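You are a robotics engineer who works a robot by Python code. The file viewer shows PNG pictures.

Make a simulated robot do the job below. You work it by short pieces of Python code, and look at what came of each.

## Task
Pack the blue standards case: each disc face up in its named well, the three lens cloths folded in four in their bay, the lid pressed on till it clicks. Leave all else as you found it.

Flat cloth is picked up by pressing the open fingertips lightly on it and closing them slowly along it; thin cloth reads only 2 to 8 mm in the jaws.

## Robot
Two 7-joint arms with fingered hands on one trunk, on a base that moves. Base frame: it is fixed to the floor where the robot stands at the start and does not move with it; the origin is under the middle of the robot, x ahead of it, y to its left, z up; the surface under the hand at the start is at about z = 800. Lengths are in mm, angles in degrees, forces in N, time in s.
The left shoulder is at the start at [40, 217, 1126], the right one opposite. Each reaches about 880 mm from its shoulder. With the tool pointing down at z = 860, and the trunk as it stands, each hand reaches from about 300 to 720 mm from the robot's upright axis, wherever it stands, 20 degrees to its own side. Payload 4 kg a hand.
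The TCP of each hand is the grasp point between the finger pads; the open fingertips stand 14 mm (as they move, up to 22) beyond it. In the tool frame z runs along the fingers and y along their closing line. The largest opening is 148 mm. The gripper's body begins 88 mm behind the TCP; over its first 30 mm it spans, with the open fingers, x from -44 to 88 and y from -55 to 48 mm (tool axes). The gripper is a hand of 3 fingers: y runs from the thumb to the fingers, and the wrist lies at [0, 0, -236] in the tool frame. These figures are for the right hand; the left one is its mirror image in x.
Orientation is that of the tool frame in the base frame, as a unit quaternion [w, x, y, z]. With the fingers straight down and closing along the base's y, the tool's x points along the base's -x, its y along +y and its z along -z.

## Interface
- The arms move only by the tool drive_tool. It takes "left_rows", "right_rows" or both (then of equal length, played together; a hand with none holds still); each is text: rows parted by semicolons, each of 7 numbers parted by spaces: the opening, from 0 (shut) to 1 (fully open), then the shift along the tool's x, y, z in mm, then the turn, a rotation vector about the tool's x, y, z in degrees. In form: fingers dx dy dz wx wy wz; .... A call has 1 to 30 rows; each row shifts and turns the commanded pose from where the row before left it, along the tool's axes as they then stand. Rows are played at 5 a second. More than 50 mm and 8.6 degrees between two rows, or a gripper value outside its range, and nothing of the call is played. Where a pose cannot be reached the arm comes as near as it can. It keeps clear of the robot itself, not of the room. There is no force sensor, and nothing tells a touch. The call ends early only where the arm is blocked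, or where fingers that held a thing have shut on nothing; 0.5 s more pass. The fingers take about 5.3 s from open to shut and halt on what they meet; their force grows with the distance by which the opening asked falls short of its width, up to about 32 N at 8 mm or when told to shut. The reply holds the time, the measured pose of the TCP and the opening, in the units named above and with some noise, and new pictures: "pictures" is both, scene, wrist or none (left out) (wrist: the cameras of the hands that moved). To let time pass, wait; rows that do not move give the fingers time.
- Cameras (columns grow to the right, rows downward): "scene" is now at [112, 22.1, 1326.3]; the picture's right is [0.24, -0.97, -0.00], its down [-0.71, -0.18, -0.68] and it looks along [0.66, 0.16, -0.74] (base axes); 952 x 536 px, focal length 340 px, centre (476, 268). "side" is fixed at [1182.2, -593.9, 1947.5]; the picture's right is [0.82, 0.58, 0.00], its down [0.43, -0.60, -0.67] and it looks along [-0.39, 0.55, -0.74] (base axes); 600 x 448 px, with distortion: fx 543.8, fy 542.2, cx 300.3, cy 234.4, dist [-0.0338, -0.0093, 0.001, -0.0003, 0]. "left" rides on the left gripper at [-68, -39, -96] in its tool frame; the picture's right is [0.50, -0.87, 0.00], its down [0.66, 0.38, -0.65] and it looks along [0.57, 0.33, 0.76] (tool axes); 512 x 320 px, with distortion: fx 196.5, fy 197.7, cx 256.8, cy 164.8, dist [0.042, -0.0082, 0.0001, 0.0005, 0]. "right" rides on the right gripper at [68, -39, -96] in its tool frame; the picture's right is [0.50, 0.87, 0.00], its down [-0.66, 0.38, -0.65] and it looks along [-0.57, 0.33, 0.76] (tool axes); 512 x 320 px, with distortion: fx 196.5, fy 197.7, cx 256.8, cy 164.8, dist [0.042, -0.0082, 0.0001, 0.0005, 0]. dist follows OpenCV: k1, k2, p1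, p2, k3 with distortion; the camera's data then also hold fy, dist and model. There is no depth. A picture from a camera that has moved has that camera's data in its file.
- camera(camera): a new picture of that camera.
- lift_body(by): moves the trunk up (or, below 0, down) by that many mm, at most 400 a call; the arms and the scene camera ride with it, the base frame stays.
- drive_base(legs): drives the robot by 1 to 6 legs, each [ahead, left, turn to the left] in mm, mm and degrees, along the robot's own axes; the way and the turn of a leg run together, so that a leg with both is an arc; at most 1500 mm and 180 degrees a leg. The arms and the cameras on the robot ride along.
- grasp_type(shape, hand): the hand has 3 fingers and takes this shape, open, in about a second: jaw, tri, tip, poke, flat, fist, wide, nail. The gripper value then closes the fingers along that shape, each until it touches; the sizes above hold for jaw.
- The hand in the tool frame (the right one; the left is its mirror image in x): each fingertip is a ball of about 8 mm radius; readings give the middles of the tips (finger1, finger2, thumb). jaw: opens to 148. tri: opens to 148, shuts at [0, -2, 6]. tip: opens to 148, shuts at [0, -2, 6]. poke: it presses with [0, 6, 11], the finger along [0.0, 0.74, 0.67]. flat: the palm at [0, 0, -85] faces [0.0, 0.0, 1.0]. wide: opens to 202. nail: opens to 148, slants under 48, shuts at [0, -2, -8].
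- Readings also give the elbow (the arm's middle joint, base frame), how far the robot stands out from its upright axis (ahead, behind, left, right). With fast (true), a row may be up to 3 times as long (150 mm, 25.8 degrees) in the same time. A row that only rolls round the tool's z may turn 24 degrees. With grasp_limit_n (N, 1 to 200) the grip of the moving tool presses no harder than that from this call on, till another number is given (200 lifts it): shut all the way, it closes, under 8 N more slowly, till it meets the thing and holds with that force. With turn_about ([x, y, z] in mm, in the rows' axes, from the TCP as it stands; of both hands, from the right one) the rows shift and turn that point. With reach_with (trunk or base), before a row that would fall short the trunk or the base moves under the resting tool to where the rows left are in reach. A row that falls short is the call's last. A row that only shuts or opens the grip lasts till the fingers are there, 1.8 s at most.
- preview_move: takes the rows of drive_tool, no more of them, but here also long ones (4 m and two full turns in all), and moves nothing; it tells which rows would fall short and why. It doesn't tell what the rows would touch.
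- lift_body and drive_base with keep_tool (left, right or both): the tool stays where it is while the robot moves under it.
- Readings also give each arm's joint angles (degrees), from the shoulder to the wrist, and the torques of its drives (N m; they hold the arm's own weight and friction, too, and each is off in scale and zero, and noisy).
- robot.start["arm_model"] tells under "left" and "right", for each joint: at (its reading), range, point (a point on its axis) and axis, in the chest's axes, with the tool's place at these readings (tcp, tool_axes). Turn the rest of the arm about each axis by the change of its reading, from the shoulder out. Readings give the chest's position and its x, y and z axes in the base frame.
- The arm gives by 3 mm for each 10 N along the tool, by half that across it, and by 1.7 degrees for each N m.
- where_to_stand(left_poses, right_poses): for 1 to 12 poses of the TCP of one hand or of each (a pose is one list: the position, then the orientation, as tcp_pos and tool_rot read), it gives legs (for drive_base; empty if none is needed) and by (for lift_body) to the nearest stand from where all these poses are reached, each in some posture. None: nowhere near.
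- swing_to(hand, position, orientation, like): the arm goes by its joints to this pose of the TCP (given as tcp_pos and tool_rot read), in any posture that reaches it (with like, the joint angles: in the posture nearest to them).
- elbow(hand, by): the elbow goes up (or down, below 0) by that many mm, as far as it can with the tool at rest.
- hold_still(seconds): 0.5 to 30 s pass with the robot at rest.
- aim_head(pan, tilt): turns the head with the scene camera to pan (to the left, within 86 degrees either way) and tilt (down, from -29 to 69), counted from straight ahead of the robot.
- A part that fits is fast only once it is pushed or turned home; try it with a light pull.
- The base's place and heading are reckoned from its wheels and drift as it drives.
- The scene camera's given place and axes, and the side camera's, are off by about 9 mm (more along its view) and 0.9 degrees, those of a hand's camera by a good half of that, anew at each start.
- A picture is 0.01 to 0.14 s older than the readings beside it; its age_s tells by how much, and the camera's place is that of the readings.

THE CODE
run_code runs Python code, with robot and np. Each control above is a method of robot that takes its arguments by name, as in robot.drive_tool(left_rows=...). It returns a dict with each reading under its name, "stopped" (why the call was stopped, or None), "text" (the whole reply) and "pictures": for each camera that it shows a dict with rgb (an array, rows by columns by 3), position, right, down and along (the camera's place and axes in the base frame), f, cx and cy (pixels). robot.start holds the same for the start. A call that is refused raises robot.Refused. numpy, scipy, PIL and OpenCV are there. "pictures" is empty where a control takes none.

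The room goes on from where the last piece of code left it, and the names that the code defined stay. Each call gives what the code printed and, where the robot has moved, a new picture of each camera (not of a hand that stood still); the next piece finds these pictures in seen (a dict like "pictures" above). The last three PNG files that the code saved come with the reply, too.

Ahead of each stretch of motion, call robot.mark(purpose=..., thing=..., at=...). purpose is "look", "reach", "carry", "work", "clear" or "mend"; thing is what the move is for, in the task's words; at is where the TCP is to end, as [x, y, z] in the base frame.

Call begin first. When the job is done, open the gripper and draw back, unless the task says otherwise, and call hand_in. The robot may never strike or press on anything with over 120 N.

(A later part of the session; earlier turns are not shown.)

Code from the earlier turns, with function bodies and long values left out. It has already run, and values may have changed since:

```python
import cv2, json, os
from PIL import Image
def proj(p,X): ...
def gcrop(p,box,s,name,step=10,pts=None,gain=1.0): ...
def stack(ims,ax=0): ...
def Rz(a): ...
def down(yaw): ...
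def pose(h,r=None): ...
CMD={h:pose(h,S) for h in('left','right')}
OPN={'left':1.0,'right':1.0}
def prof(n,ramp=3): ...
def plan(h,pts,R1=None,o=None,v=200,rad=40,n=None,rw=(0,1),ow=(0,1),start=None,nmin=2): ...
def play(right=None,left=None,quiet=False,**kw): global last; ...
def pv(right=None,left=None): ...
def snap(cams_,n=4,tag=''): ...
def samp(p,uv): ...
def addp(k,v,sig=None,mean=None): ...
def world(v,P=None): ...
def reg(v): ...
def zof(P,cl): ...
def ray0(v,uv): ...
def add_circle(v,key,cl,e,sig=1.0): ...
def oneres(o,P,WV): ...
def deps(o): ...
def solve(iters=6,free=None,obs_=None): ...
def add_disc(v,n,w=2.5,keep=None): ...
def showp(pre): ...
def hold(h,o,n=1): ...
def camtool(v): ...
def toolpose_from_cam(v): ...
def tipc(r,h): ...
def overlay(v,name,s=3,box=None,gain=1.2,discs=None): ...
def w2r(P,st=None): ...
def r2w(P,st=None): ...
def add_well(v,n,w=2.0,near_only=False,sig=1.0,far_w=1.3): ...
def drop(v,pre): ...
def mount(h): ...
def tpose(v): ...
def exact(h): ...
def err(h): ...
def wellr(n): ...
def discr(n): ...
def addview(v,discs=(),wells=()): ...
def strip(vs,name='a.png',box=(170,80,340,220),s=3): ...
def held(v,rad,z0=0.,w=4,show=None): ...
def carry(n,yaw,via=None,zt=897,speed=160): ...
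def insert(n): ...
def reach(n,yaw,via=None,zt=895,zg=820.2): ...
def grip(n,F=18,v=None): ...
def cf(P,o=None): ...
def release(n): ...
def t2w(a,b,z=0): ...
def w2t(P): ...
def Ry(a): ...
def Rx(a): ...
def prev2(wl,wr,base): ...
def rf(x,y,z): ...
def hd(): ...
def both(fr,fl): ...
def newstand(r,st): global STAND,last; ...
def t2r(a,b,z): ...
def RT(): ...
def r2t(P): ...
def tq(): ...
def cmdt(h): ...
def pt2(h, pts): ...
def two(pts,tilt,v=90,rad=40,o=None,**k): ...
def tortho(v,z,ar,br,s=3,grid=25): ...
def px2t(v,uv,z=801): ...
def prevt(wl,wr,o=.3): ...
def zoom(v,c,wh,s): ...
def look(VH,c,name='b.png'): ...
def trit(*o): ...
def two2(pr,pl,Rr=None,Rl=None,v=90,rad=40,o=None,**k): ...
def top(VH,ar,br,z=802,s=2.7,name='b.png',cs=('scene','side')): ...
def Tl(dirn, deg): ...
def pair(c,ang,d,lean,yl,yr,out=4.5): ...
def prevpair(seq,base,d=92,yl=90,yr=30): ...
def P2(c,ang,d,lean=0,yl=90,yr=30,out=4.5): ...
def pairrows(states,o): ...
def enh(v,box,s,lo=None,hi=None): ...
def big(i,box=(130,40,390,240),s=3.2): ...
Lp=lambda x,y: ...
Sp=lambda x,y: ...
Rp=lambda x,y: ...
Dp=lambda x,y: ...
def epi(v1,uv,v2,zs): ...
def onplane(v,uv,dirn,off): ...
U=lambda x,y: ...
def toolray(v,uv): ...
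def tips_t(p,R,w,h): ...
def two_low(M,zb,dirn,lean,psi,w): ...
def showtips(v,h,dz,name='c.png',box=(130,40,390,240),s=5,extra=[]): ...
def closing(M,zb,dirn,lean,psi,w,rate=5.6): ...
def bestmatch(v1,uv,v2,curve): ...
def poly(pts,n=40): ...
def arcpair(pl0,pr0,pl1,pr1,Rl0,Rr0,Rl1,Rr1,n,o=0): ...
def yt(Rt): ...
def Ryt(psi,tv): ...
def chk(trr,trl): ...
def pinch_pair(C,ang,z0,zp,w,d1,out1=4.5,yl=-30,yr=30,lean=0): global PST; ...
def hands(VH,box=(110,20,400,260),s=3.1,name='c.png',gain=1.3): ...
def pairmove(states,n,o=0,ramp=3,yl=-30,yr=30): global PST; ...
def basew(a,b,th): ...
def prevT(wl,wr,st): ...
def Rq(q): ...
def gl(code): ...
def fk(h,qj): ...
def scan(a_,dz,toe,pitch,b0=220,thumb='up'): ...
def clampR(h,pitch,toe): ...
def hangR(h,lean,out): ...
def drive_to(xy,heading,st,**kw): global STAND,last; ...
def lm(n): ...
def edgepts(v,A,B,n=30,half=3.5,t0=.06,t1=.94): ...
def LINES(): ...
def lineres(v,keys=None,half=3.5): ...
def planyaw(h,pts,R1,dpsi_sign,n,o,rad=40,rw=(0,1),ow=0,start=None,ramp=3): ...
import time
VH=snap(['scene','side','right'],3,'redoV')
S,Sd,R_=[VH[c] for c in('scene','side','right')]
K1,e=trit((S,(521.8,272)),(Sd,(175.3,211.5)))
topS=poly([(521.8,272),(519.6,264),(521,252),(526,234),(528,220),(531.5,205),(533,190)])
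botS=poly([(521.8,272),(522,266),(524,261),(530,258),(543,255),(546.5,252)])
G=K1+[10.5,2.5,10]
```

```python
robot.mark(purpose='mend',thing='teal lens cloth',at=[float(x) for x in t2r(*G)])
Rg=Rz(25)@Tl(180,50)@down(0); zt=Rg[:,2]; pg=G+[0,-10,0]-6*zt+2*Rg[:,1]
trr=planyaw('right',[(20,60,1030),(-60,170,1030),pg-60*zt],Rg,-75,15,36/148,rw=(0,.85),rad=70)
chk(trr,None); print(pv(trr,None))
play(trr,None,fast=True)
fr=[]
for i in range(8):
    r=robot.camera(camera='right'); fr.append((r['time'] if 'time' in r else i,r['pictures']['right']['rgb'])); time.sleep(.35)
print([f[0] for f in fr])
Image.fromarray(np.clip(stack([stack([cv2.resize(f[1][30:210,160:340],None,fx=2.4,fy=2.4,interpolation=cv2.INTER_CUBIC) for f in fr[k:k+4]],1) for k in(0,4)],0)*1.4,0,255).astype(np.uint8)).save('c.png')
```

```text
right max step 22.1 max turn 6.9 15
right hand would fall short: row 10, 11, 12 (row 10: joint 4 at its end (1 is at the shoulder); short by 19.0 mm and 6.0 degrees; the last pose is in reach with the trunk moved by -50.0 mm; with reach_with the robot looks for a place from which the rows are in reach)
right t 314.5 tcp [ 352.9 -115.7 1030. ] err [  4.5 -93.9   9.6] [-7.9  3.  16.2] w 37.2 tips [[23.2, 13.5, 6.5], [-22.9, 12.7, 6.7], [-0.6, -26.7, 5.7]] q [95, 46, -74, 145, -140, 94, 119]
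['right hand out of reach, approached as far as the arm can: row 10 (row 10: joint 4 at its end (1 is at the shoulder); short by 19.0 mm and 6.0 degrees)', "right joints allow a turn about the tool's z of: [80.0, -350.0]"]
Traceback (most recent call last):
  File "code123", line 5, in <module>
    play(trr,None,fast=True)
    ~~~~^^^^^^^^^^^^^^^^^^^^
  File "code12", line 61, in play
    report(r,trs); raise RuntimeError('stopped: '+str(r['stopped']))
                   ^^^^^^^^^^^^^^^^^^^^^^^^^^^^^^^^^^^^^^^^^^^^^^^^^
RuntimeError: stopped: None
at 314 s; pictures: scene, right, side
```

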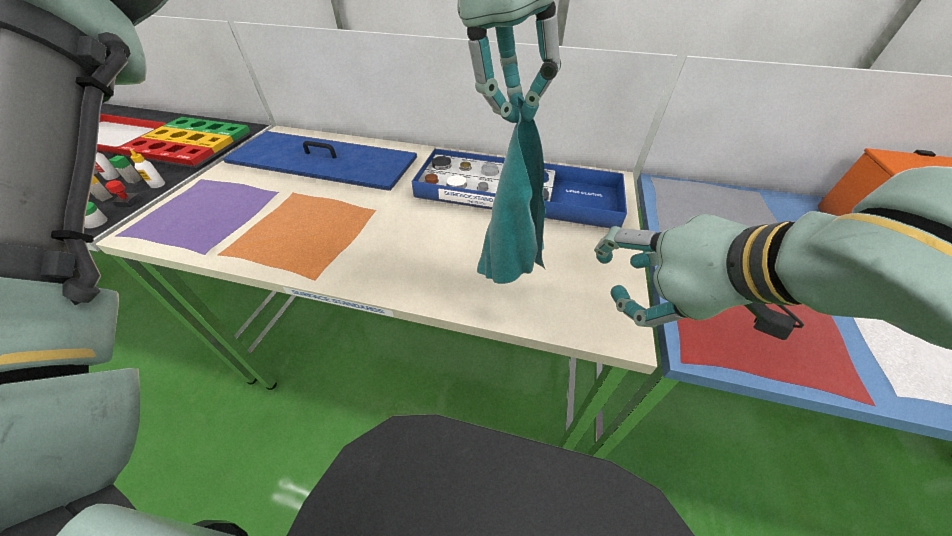

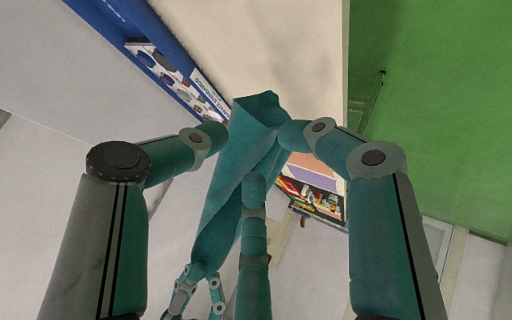

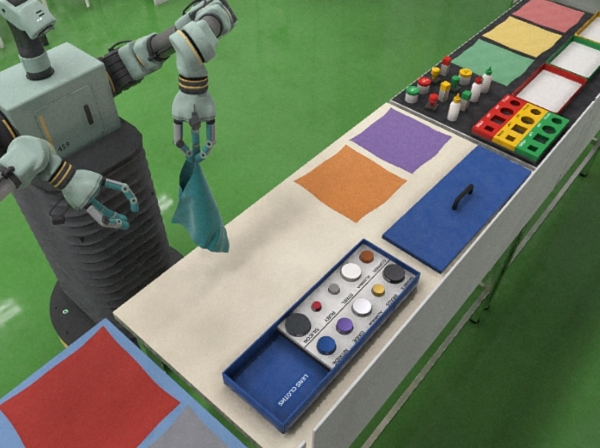

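```python
CMD['right']=pose('right'); OPN['right']=36/148
fr=[]
for i in range(10):
    r=robot.camera(camera='scene'); fr.append((r.get('time'),r['pictures']['scene']['rgb'])); time.sleep(.25)
print([f[0] for f in fr],r['text'][:200])
Image.fromarray(np.clip(stack([stack([cv2.resize(f[1][190:300,470:570],None,fx=3.5,fy=3.5,interpolation=cv2.INTER_CUBIC) for f in fr[k:k+5]],1) for k in(0,5)],0)*1.3,0,255).astype(np.uint8)).save('c.png')
```

```text
[None, None, None, None, None, None, None, None, None, None] taken
at 315 s; pictures: c.png
```

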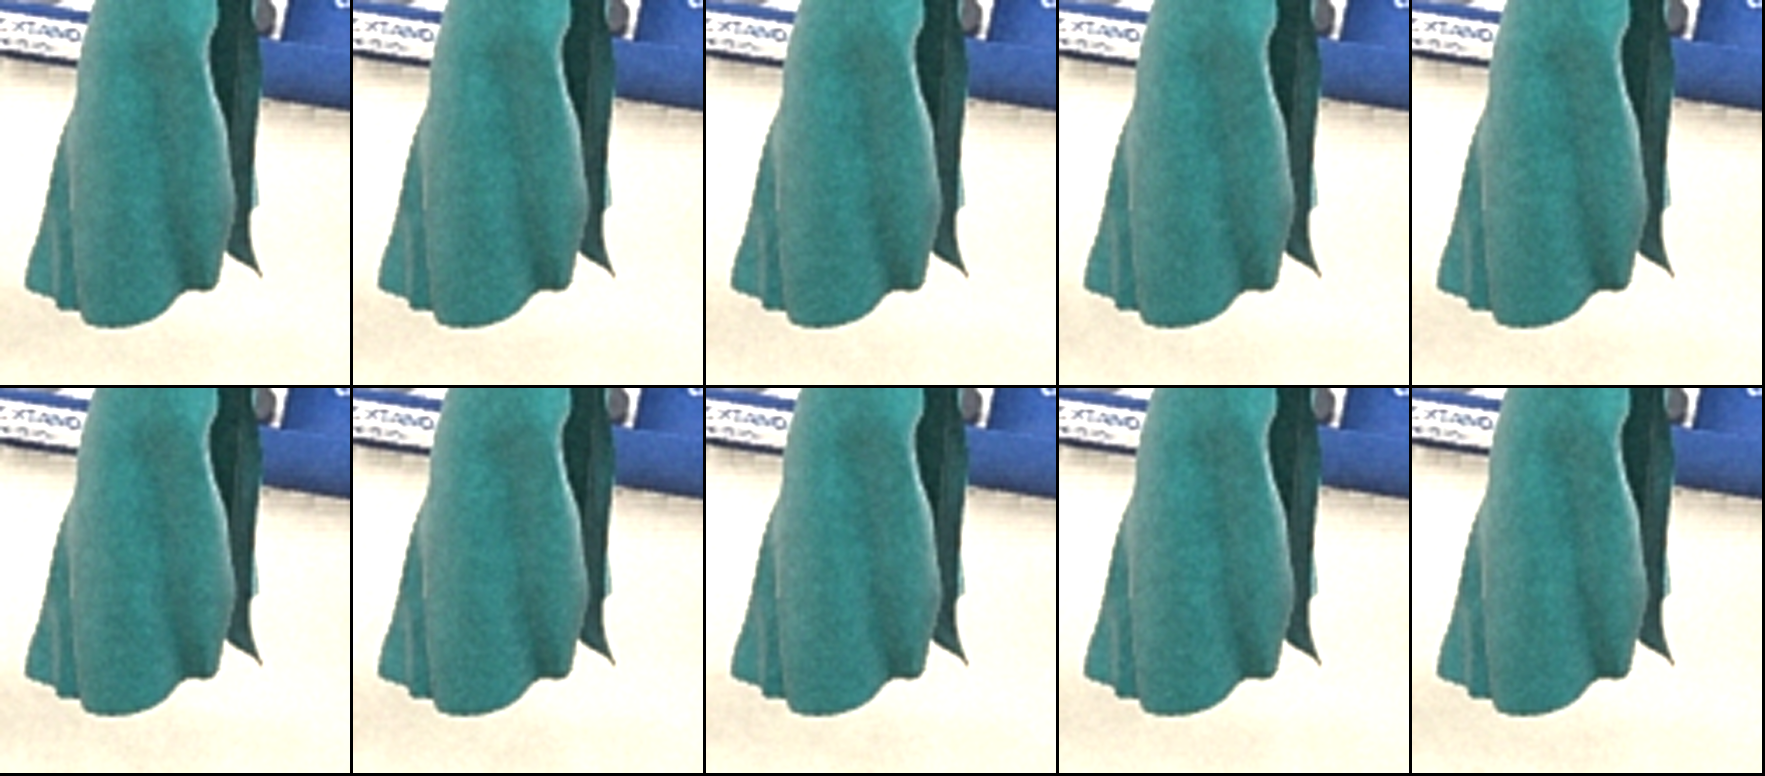

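```python
VH=snap(['scene','side','right'],5,'redoW')
S,Sd,R_=[VH[c] for c in('scene','side','right')]
gcrop(S,(505,200,565,290),11,'a.png',gain=1.5); gcrop(Sd,(160,175,210,235),16,'b.png',gain=1.5); gcrop(R_,(190,80,310,260),5.5,'c.png',gain=1.7)
```

```text
at 315 s; pictures: a.png, b.png, c.png
```

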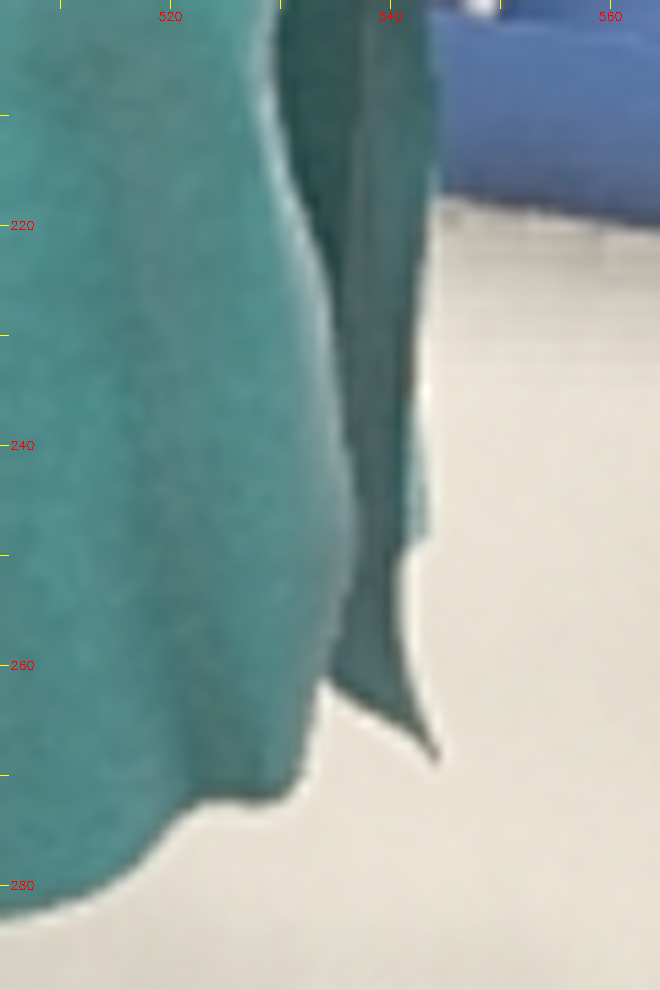

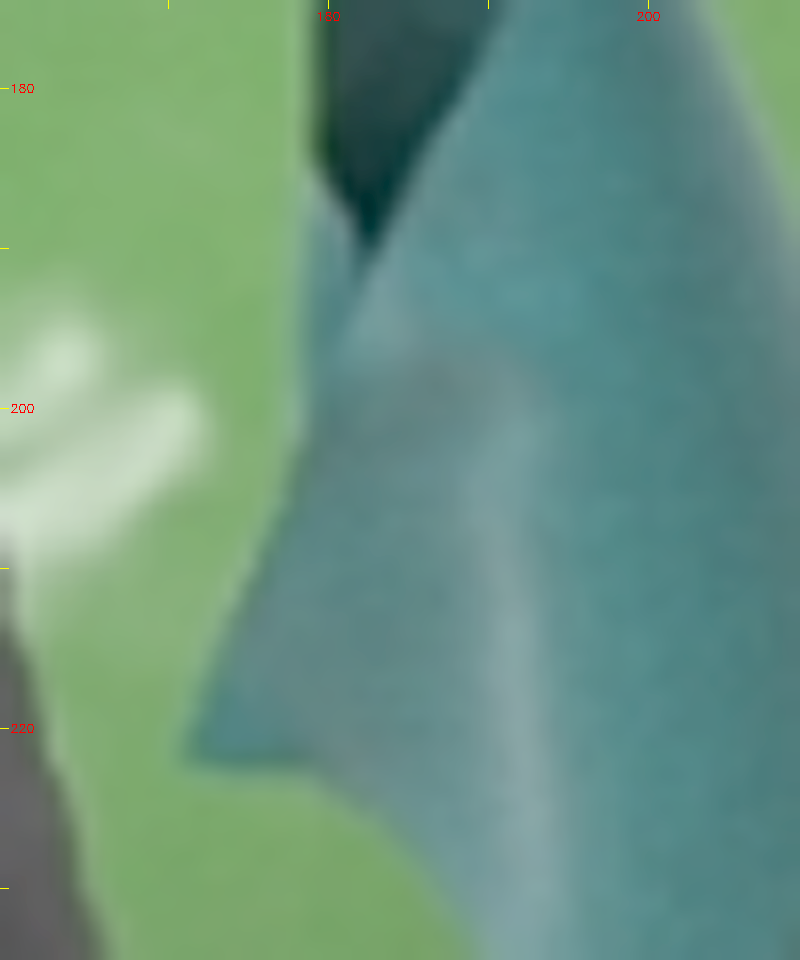

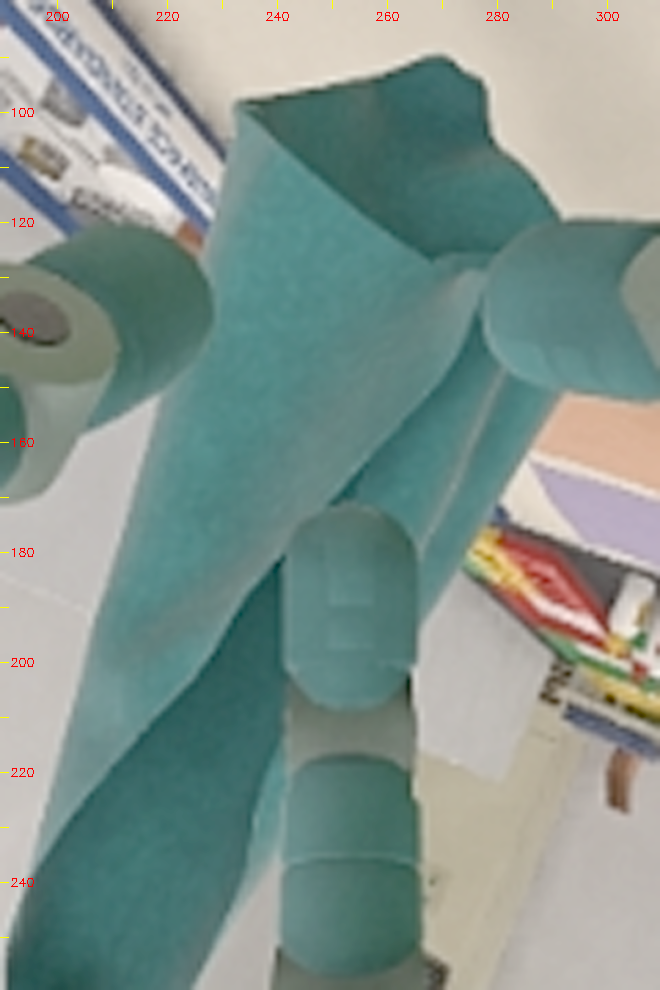

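```python
K1,e=trit((S,(544.3,269.3)),(Sd,(170.5,222.3))); print(K1.round(1),e,proj(world(reg(R_)),t2w(*K1)[None]))
topS=poly([(544.3,269.3),(541.3,260),(540.7,250),(542,235),(544,215),(544,200)])
Tp=[bestmatch(Sd,uv,S,topS) for uv in((172.5,215),(176,208),(179,199))]; print(Tp)
botS=poly([(544.3,269.3),(541.5,266),(535,262),(532,260)])
Bp=[bestmatch(Sd,uv,S,botS) for uv in((175,222.8),(179,223),(183.5,226))]; print(Bp)
def go(trr=None,trl=None,**kw):
    t=pv(trr,trl)
    if 'every row' not in t: print('NOT PLAYED:',t); return None
    return play(trr,trl,**kw)
print(cmdt('right'),yt(RT().T@CMD['right'][1]))
```

```text
[ 14.  214.3 964.6] 0.4 [[280.  130.2]]
[(array([ 18.5, 222.5, 987.7]), np.float64(0.0)), (array([  34. ,  226.9, 1018.9]), np.float64(0.0)), (array([  47.8,  231.6, 1054.2]), np.float64(0.0))]
[(array([ 22.5, 221.7, 963.3]), np.float64(0.0)), (array([ 28.7, 228.8, 961.2]), np.float64(0.0)), (array([ 38.8, 233.1, 953.9]), np.float64(0.0))]
[ -25.7  124.4 1030. ] (np.float64(43.76160671536455), array([-35.7, -25.7]))
at 315 s; pictures: none, as the robot has not moved
```

```python
G=K1+np.array([9.5,10.8,9])
Rg=Rz(43)@Tl(180,50)@down(0); zt=Rg[:,2]; pg=G-6*zt+1.5*Rg[:,1]
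trr=plan('right',[t2r(*(pg-75*zt)),t2r(*(pg-35*zt))],RT()@Rg,o=31/148,v=110)
go(trr)
VH=snap(['scene','side','right'],3,'redoX')
q=world(reg(VH['right']))
gcrop(VH['right'],(150,40,350,220),6,'c.png',pts=proj(q,np.array([t2w(*K1),t2w(*G),t2w(*Tp[0][0]),t2w(*Bp[1][0])])),gain=1.7)
Image.fromarray(stack([zoom(VH['scene'],tuple(G),(130,130),6),zoom(VH['side'],tuple(G),(80,80),10)],1)).save('b.png'); print(err('right'))
```

```text
right t 316.4 tcp [ 385.1  -36.7 1000. ] err [-0.2  1.3  0. ] [-0.1  0.1  0. ] w 30.5 tips [[19.6, 11.4, 6.3], [-20.0, 12.1, 5.7], [0.2, -23.7, 5.9]] q [86, 35, -78, 139, -154, 89, 127]
["right joints allow a turn about the tool's z of: [70.0, -360.0]"]
scene box (473, 193) s 6
side box (135, 179) s 10
[ 0.7  1.3 -0.3]
at 316 s; pictures: scene, right, side, c.png, b.png
```

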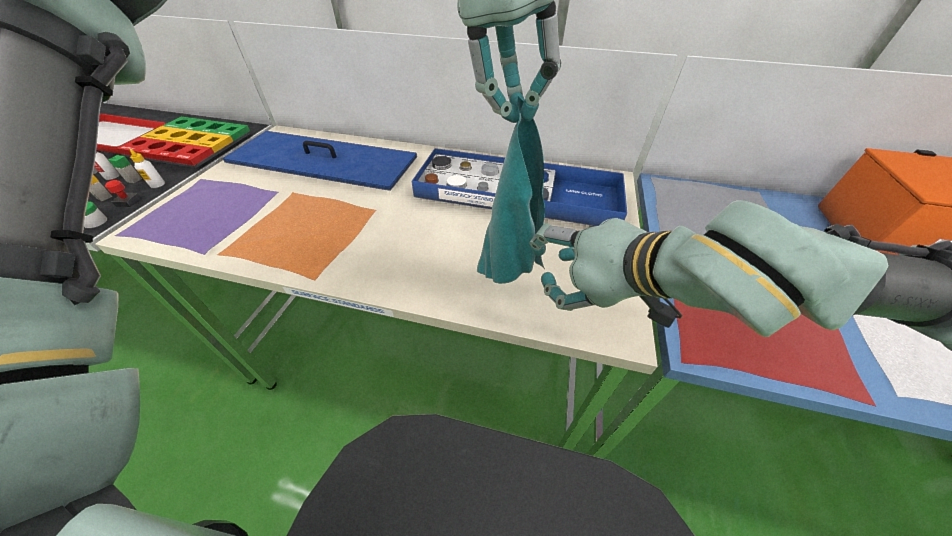

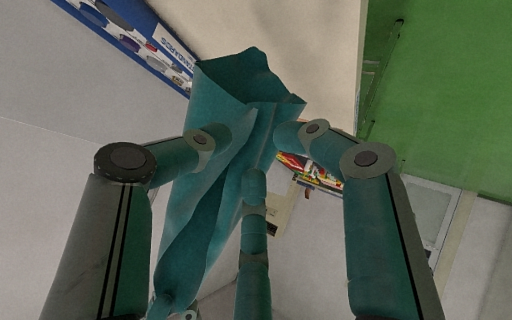

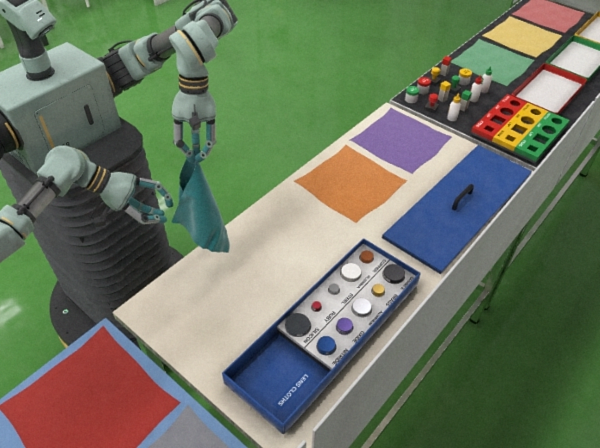

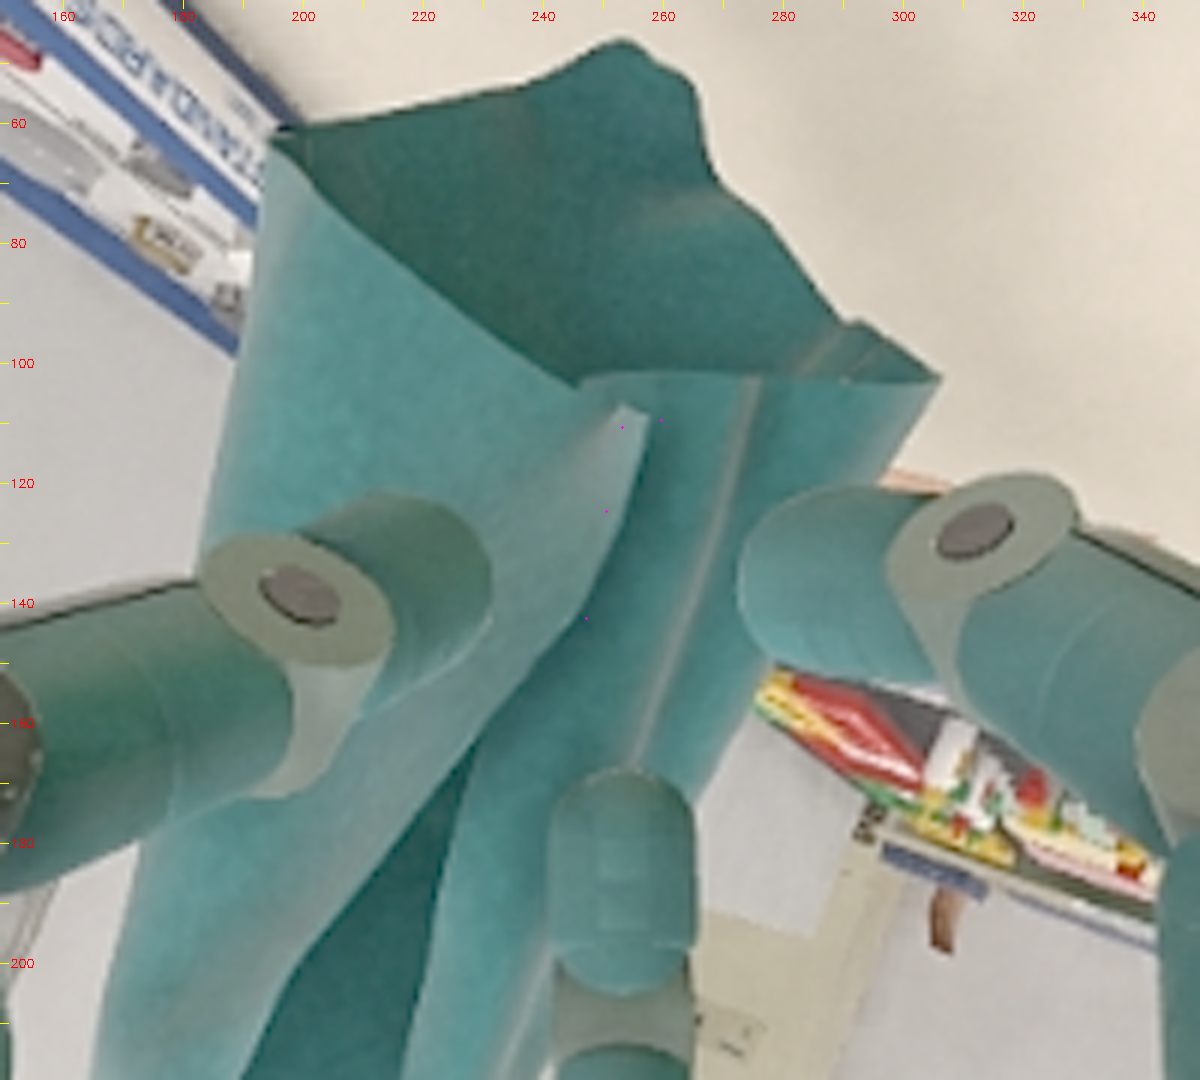

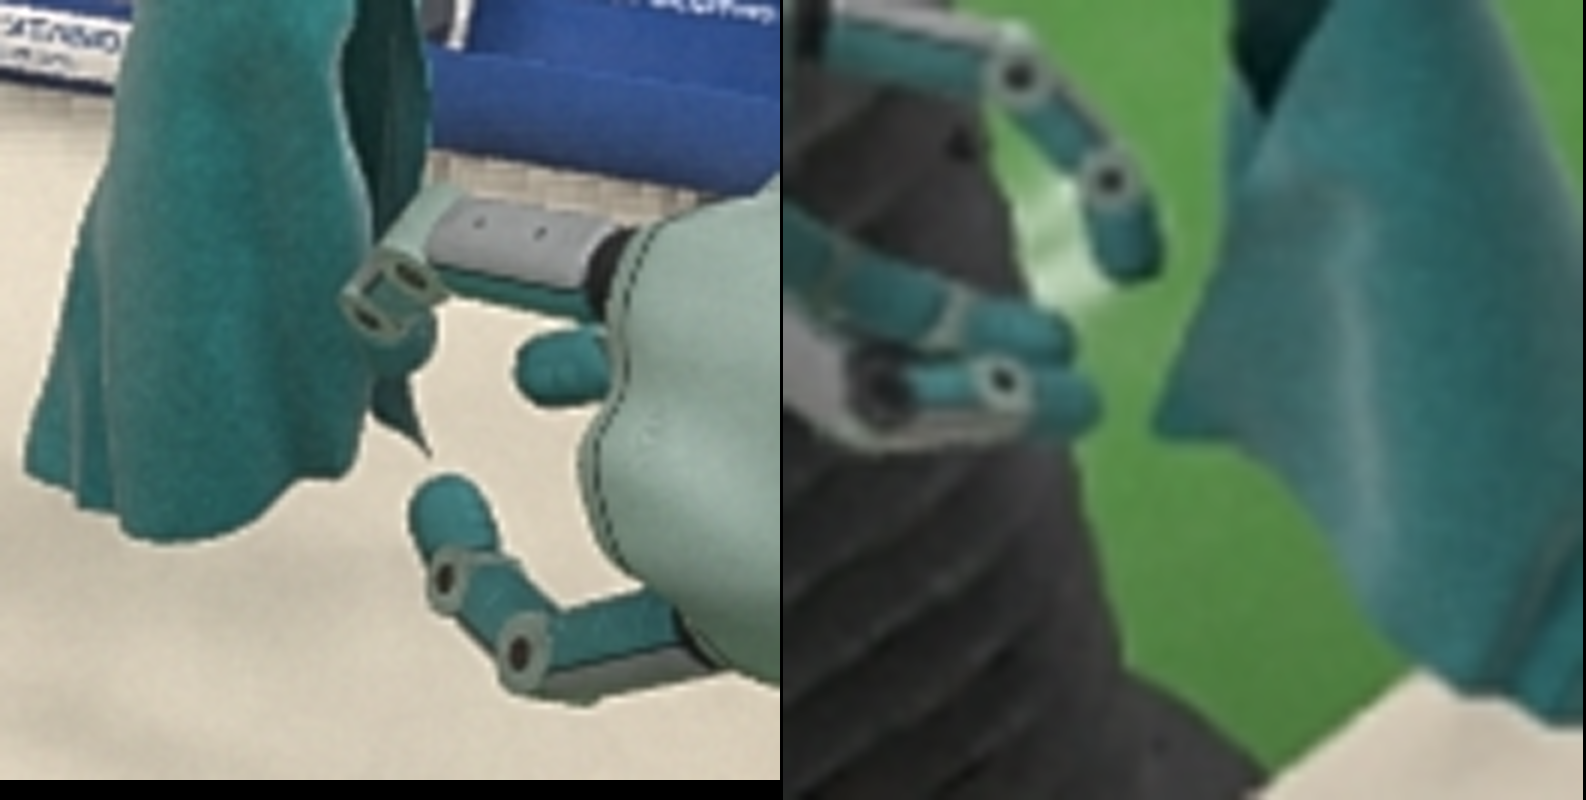

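```python
pg=G-6*zt-1.5*Rg[:,1]+[0,-1,0]
trr=plan('right',[t2r(*pg)],v=70); trr+=[(0,)+trr[-1][1:]]
go(trr,grasp_limit_n=12)
VH=snap(['scene','side','right'],2,'redoY')
gcrop(VH['right'],(150,40,350,260),5,'c.png',gain=1.7)
Image.fromarray(stack([zoom(VH['scene'],tuple(G),(130,130),6),zoom(VH['side'],tuple(G),(80,80),10)],1)).save('b.png')
```

```text
right t 319.8 tcp [407.7 -24.  977.8] err [-0.5  0.9  0.3] [ 0.  -0.   0.1] w 0.0 tips [[5.1, 4.2, 7.4], [-5.2, 5.3, 8.4], [0.7, -7.4, 8.0]] q [84, 33, -80, 134, -157, 85, 127]
["right joints allow a turn about the tool's z of: [60.0, -350.0]"]
scene box (473, 193) s 6
side box (135, 179) s 10
at 320 s; pictures: scene, right, side, c.png, b.png
```

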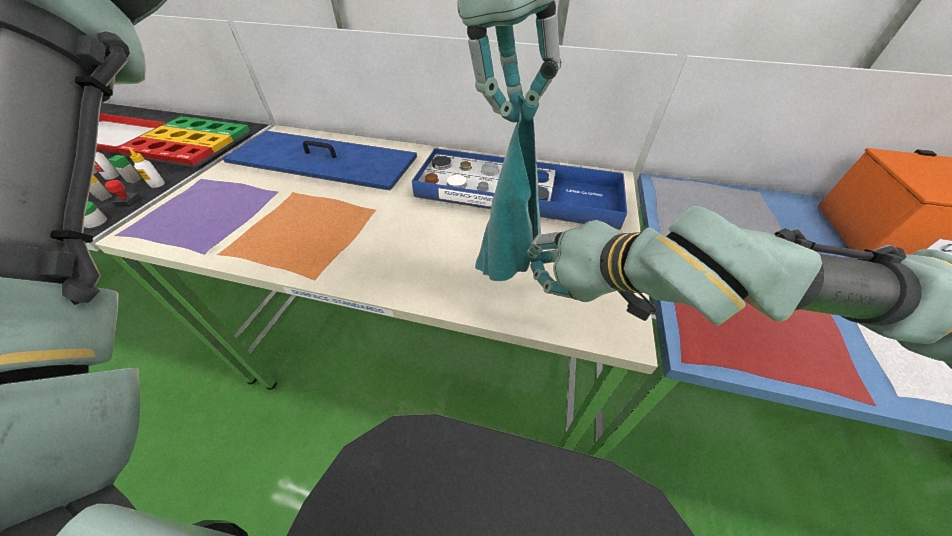

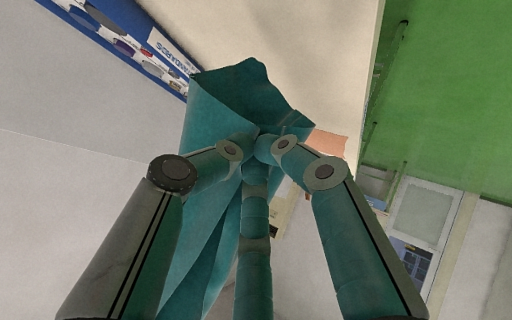

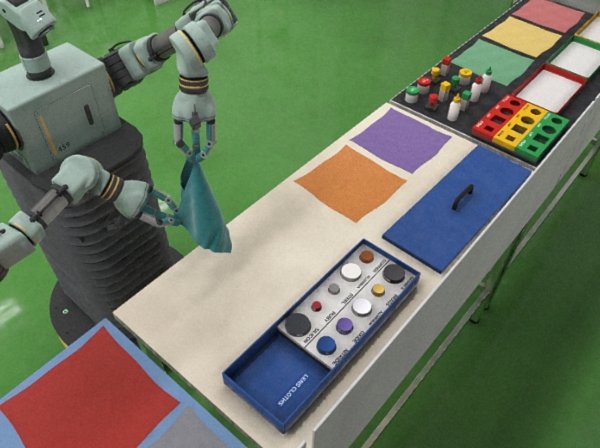

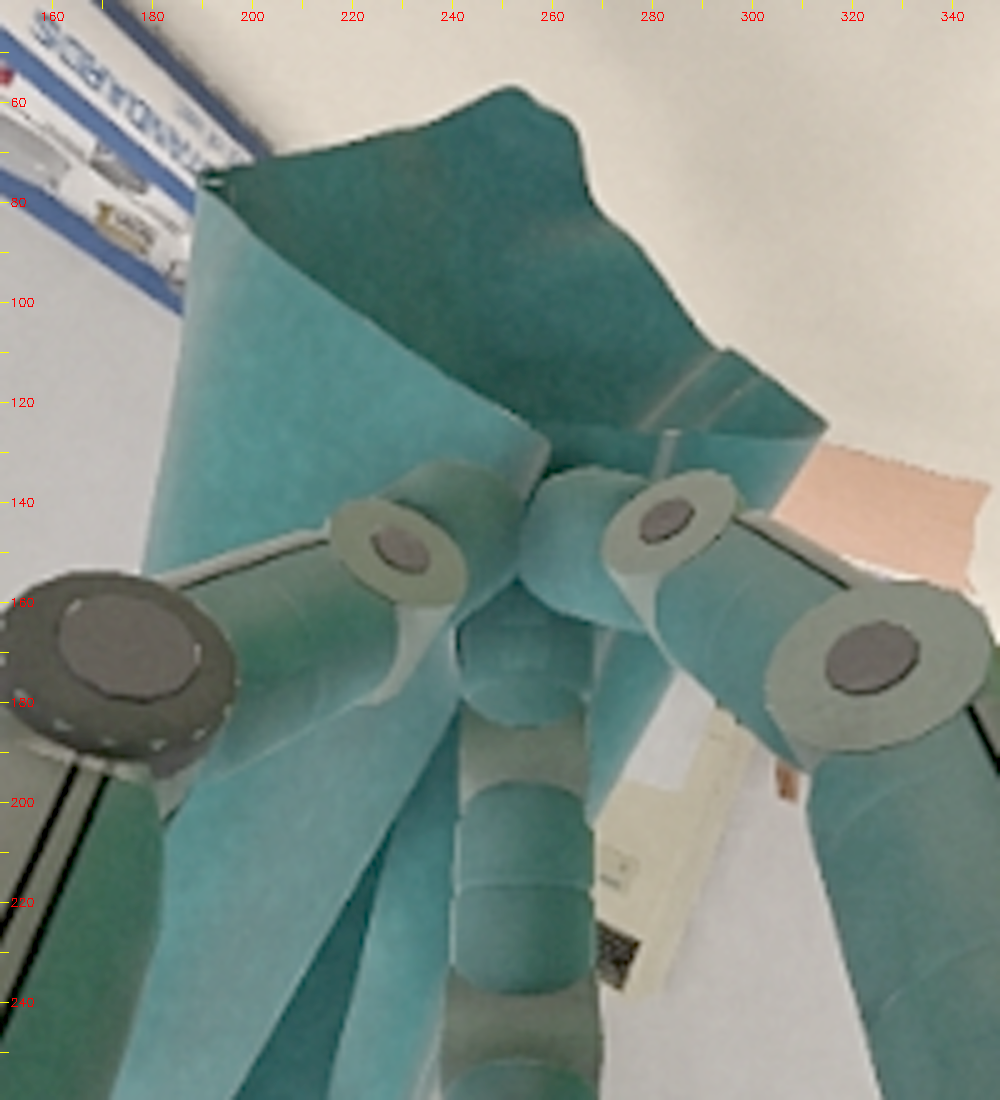

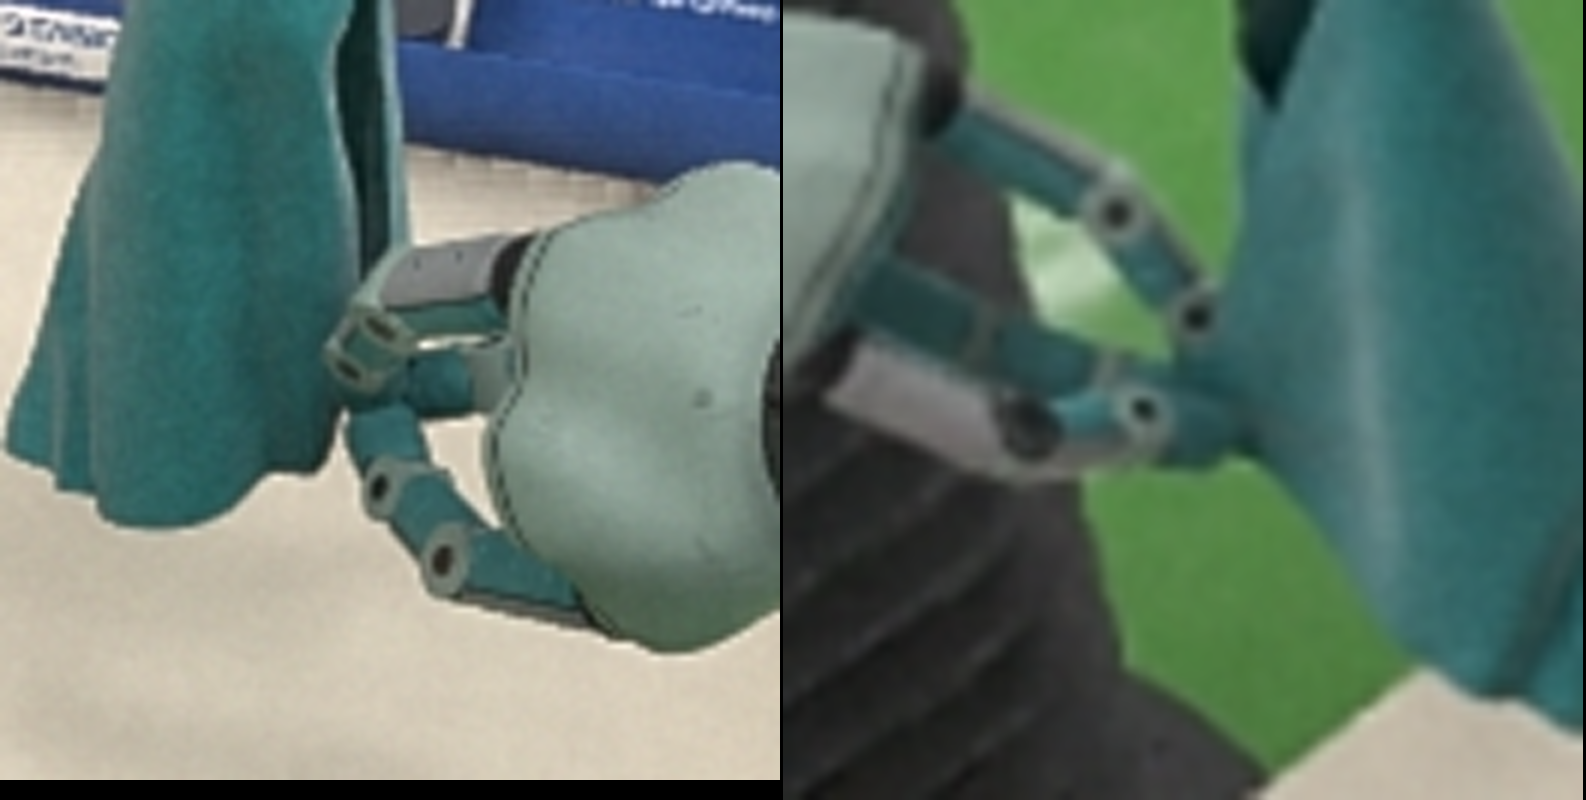

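```python
def swingpair(l1,r1,Rl1,Rr1,dpl,dpr,daz,n,slack=12):
    l0,r0=cmdt('left'),cmdt('right'); u0,u1=r0-l0,np.array(r1,float)-l1
    sph=lambda u:np.array([np.degrees(np.arctan2(u[1],u[0])),np.degrees(np.arcsin(u[2]/np.linalg.norm(u))),np.linalg.norm(u)])
    s0,s1=sph(u0),sph(u1); s1[0]+=360*np.round((s0[0]+daz-s1[0])/360)
    Y={}
    for h,R1,dp in(('left',Rl1,dpl),('right',Rr1,dpr)):
        a0,t0=yt(RT().T@CMD[h][1]); a1,t1=yt(R1); a1+=360*np.round((a0+dp-a1)/360); Y[h]=(a0,t0,a1,t1)
    tl=[];tr=[]
    for t in prof(n,4):
        t=min(t,1); az=s0[0]+(s1[0]-s0[0])*t; el=s0[1]+(s1[1]-s0[1])*(1-(1-t)**1.6); d=s0[2]+(s1[2]-s0[2])*t-slack*np.sin(np.pi*t)
        u=d*np.array([np.cos(np.radians(az))*np.cos(np.radians(el)),np.sin(np.radians(az))*np.cos(np.radians(el)),np.sin(np.radians(el))])
        l=l0+(np.array(l1)-l0)*t
        for h,p_,T_ in(('left',l,tl),('right',l+u,tr)):
            a0,t0,a1,t1=Y[h]; T_.append((0,t2r(*p_),RT()@Ryt(a0+(a1-a0)*t,t0+(t1-t0)*t)))
    return tr,tl
RlF=Tl(130,8)@down(0); RrF=Tl(215,16)@down(180)
trr,trl=swingpair((-20,285,1078),(192,285,1078),RlF,RrF,10,137,130,20)
chk(trr,trl); print(np.round([r2t(t[1]) for t in trr[::3]])); print(pv(trr,trl))
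cv=lambda T_:[(r2t(t[1]),RT().T@t[2]) for t in T_[3::4]]
seq=[(285,1036),(150,922),(275,822)]
print(prevt(cv(trl)+[((-20,b,z),RlF) for b,z in seq],cv(trr)+[((196,b,z),RrF) for b,z in seq],o=0))
```

```text
right max step 26.5 max turn 8.6 20
left max step 7.7 max turn 0.7 20
dist [205. 204. 203. 202. 200. 199. 198. 197. 197. 197. 197. 198. 200. 202. 204. 206. 208. 210. 211. 212.]
[[  19.  215.  979.]
 [  14.  170.  993.]
 [  47.  124. 1021.]
 [ 103.  118. 1048.]
 [ 157.  155. 1069.]
 [ 189.  223. 1080.]
 [ 193.  278. 1079.]]
every row is in reach
['every row is in reach']
at 323 s; pictures: scene, side
```

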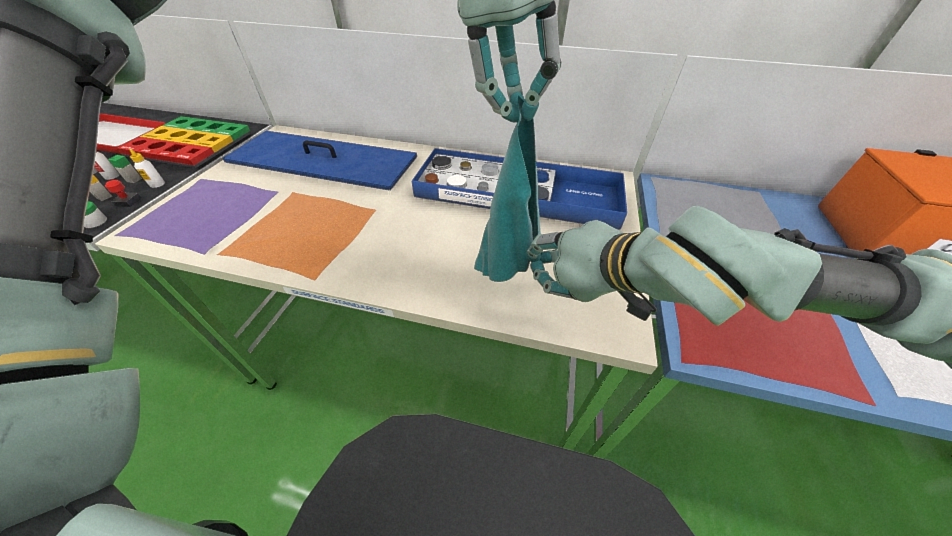

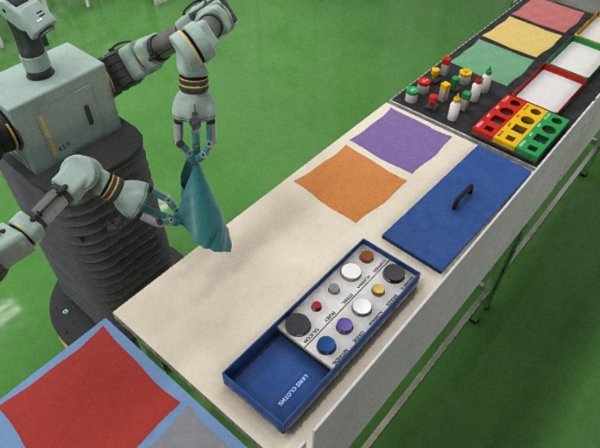

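```python
robot.mark(purpose='mend',thing='teal lens cloth',at=[float(x) for x in t2r(192,285,1078)])
go(trr,trl,fast=True)
VH=snap(['scene','side','left','right'],1,'redoZ')
Image.fromarray(stack([zoom(VH['scene'],(90,285,960),(300,330),2.8),zoom(VH['side'],(90,285,980),(190,190),5)],1)).save('b.png')
```

```text
right t 328.3 tcp [ 583.6   25.6 1077.5] err [-0.7  1.2 -0.5] [-0.1  0.   0.1] w 0.0 tips [[2.6, 5.2, 5.8], [-8.0, 0.4, 8.9], [0.7, -7.4, 8.0]] q [113, -8, -104, 37, -96, 99, -77]
left t 328.3 tcp [ 372.5   44.1 1077.9] err [-0.7  0.4 -0.1] [-0.2 -0.1  0.1] w 0.0 tips [[-6.1, 4.3, 6.3], [4.0, 6.0, 6.9], [-0.3, -7.6, 7.3]] q [123, 28, -98, 108, -94, 98, -41]
["left joints allow a turn about the tool's z of: [130.0, -210.0]", "right joints allow a turn about the tool's z of: [250.0, -90.0]"]
scene box (356, 66) s 2.8
side box (117, 122) s 5
at 328 s; pictures: scene, right, left, side, b.png
```

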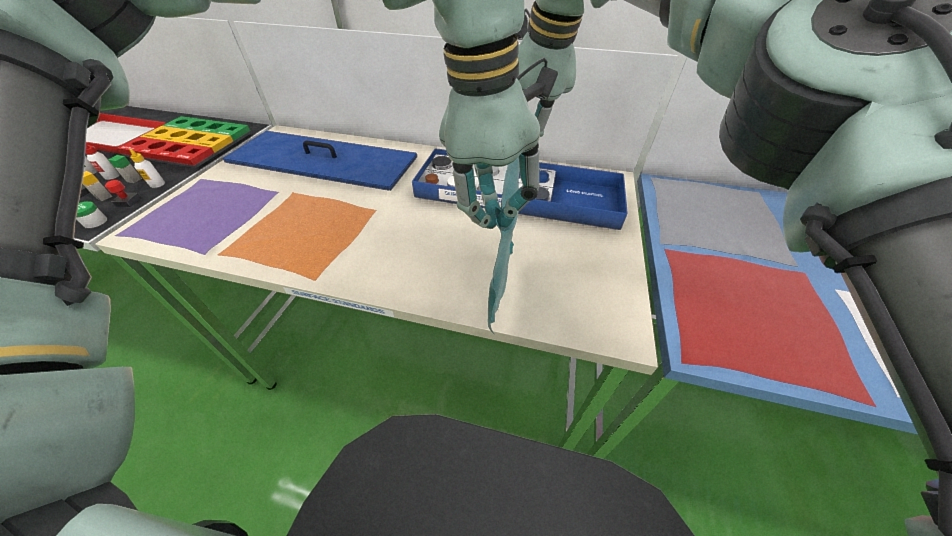

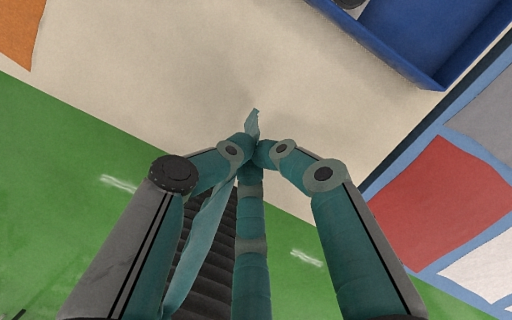

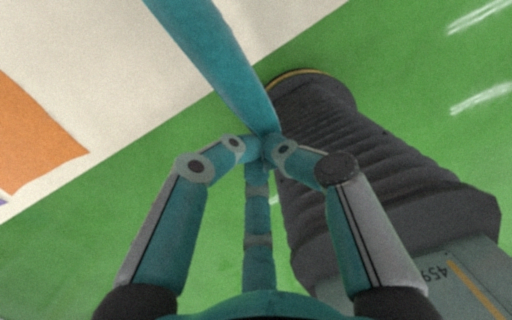

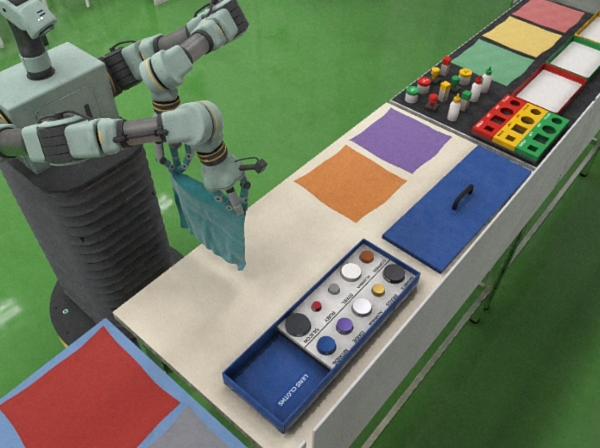

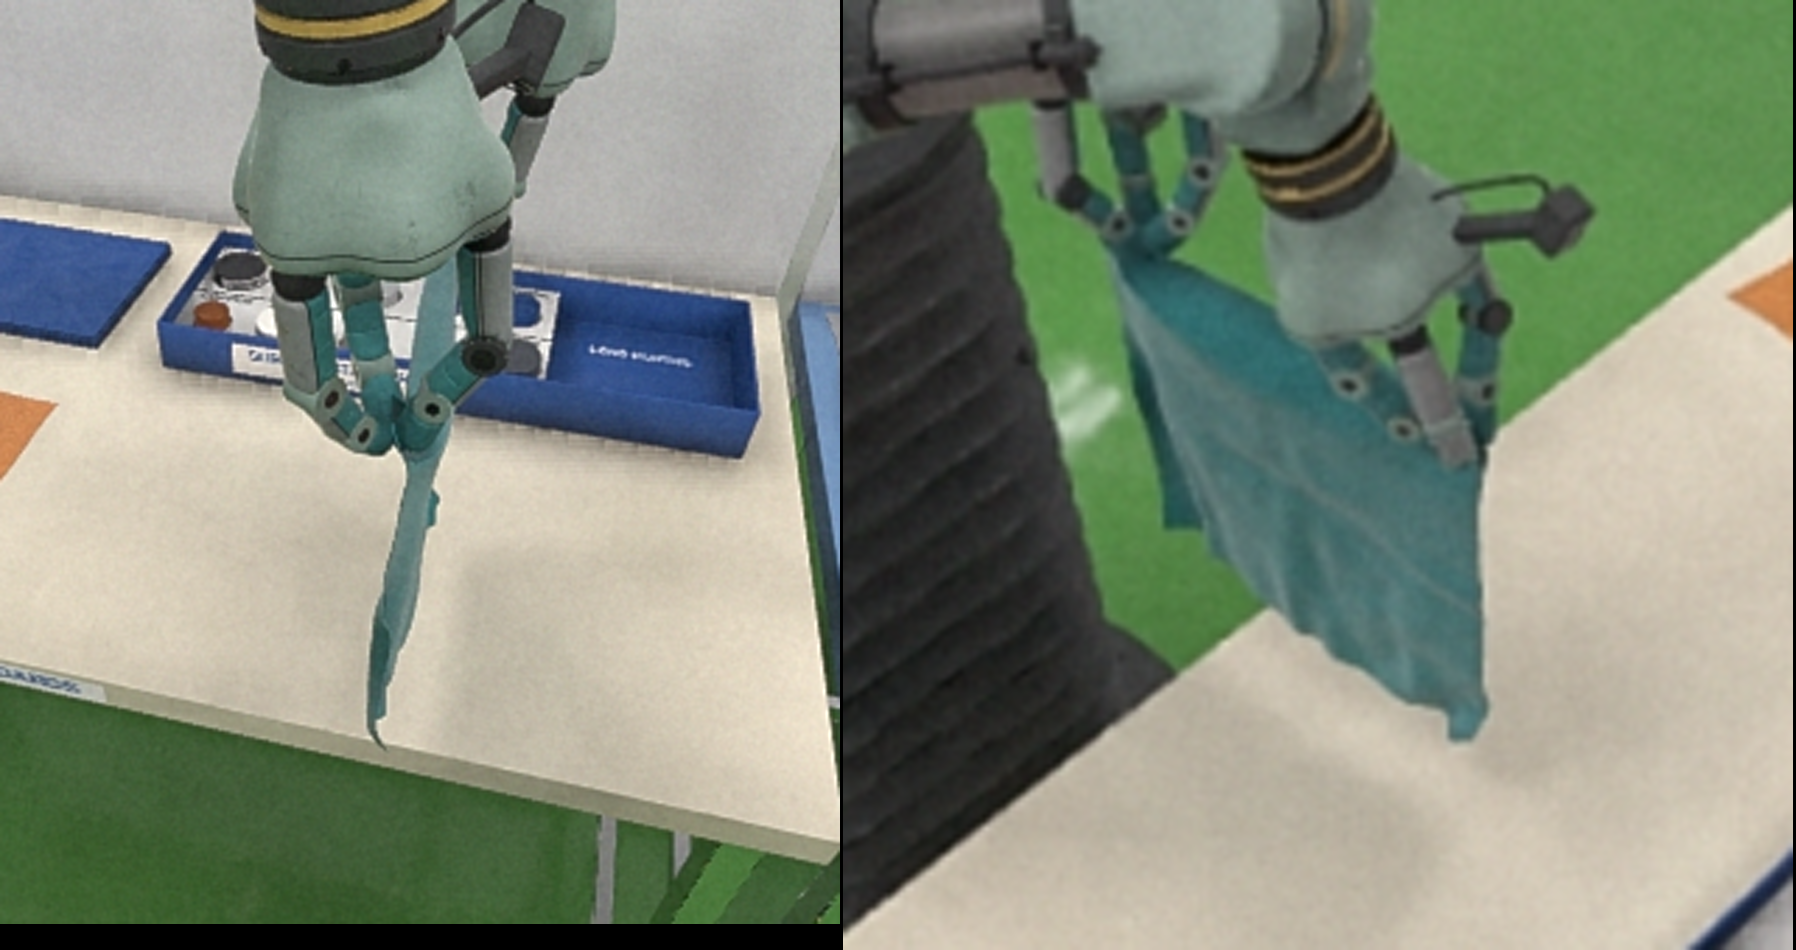

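```python
VH=snap(['scene','side','left','right'],3,'redo2A')
S,Sd=VH['scene'],VH['side']
gcrop(S,(470,200,540,340),7,'a.png',gain=1.5); gcrop(Sd,(165,160,260,280),8,'b.png',gain=1.5)
print(trit((S,(492.5,332)),(Sd,(181.3,227.3))),trit((S,(512,253)),(Sd,(241,270))))
```

```text
(array([-40.3, 275.5, 857.8]), np.float64(0.1)) (array([171.7, 283. , 837. ]), np.float64(1.6))
at 329 s; pictures: a.png, b.png
```

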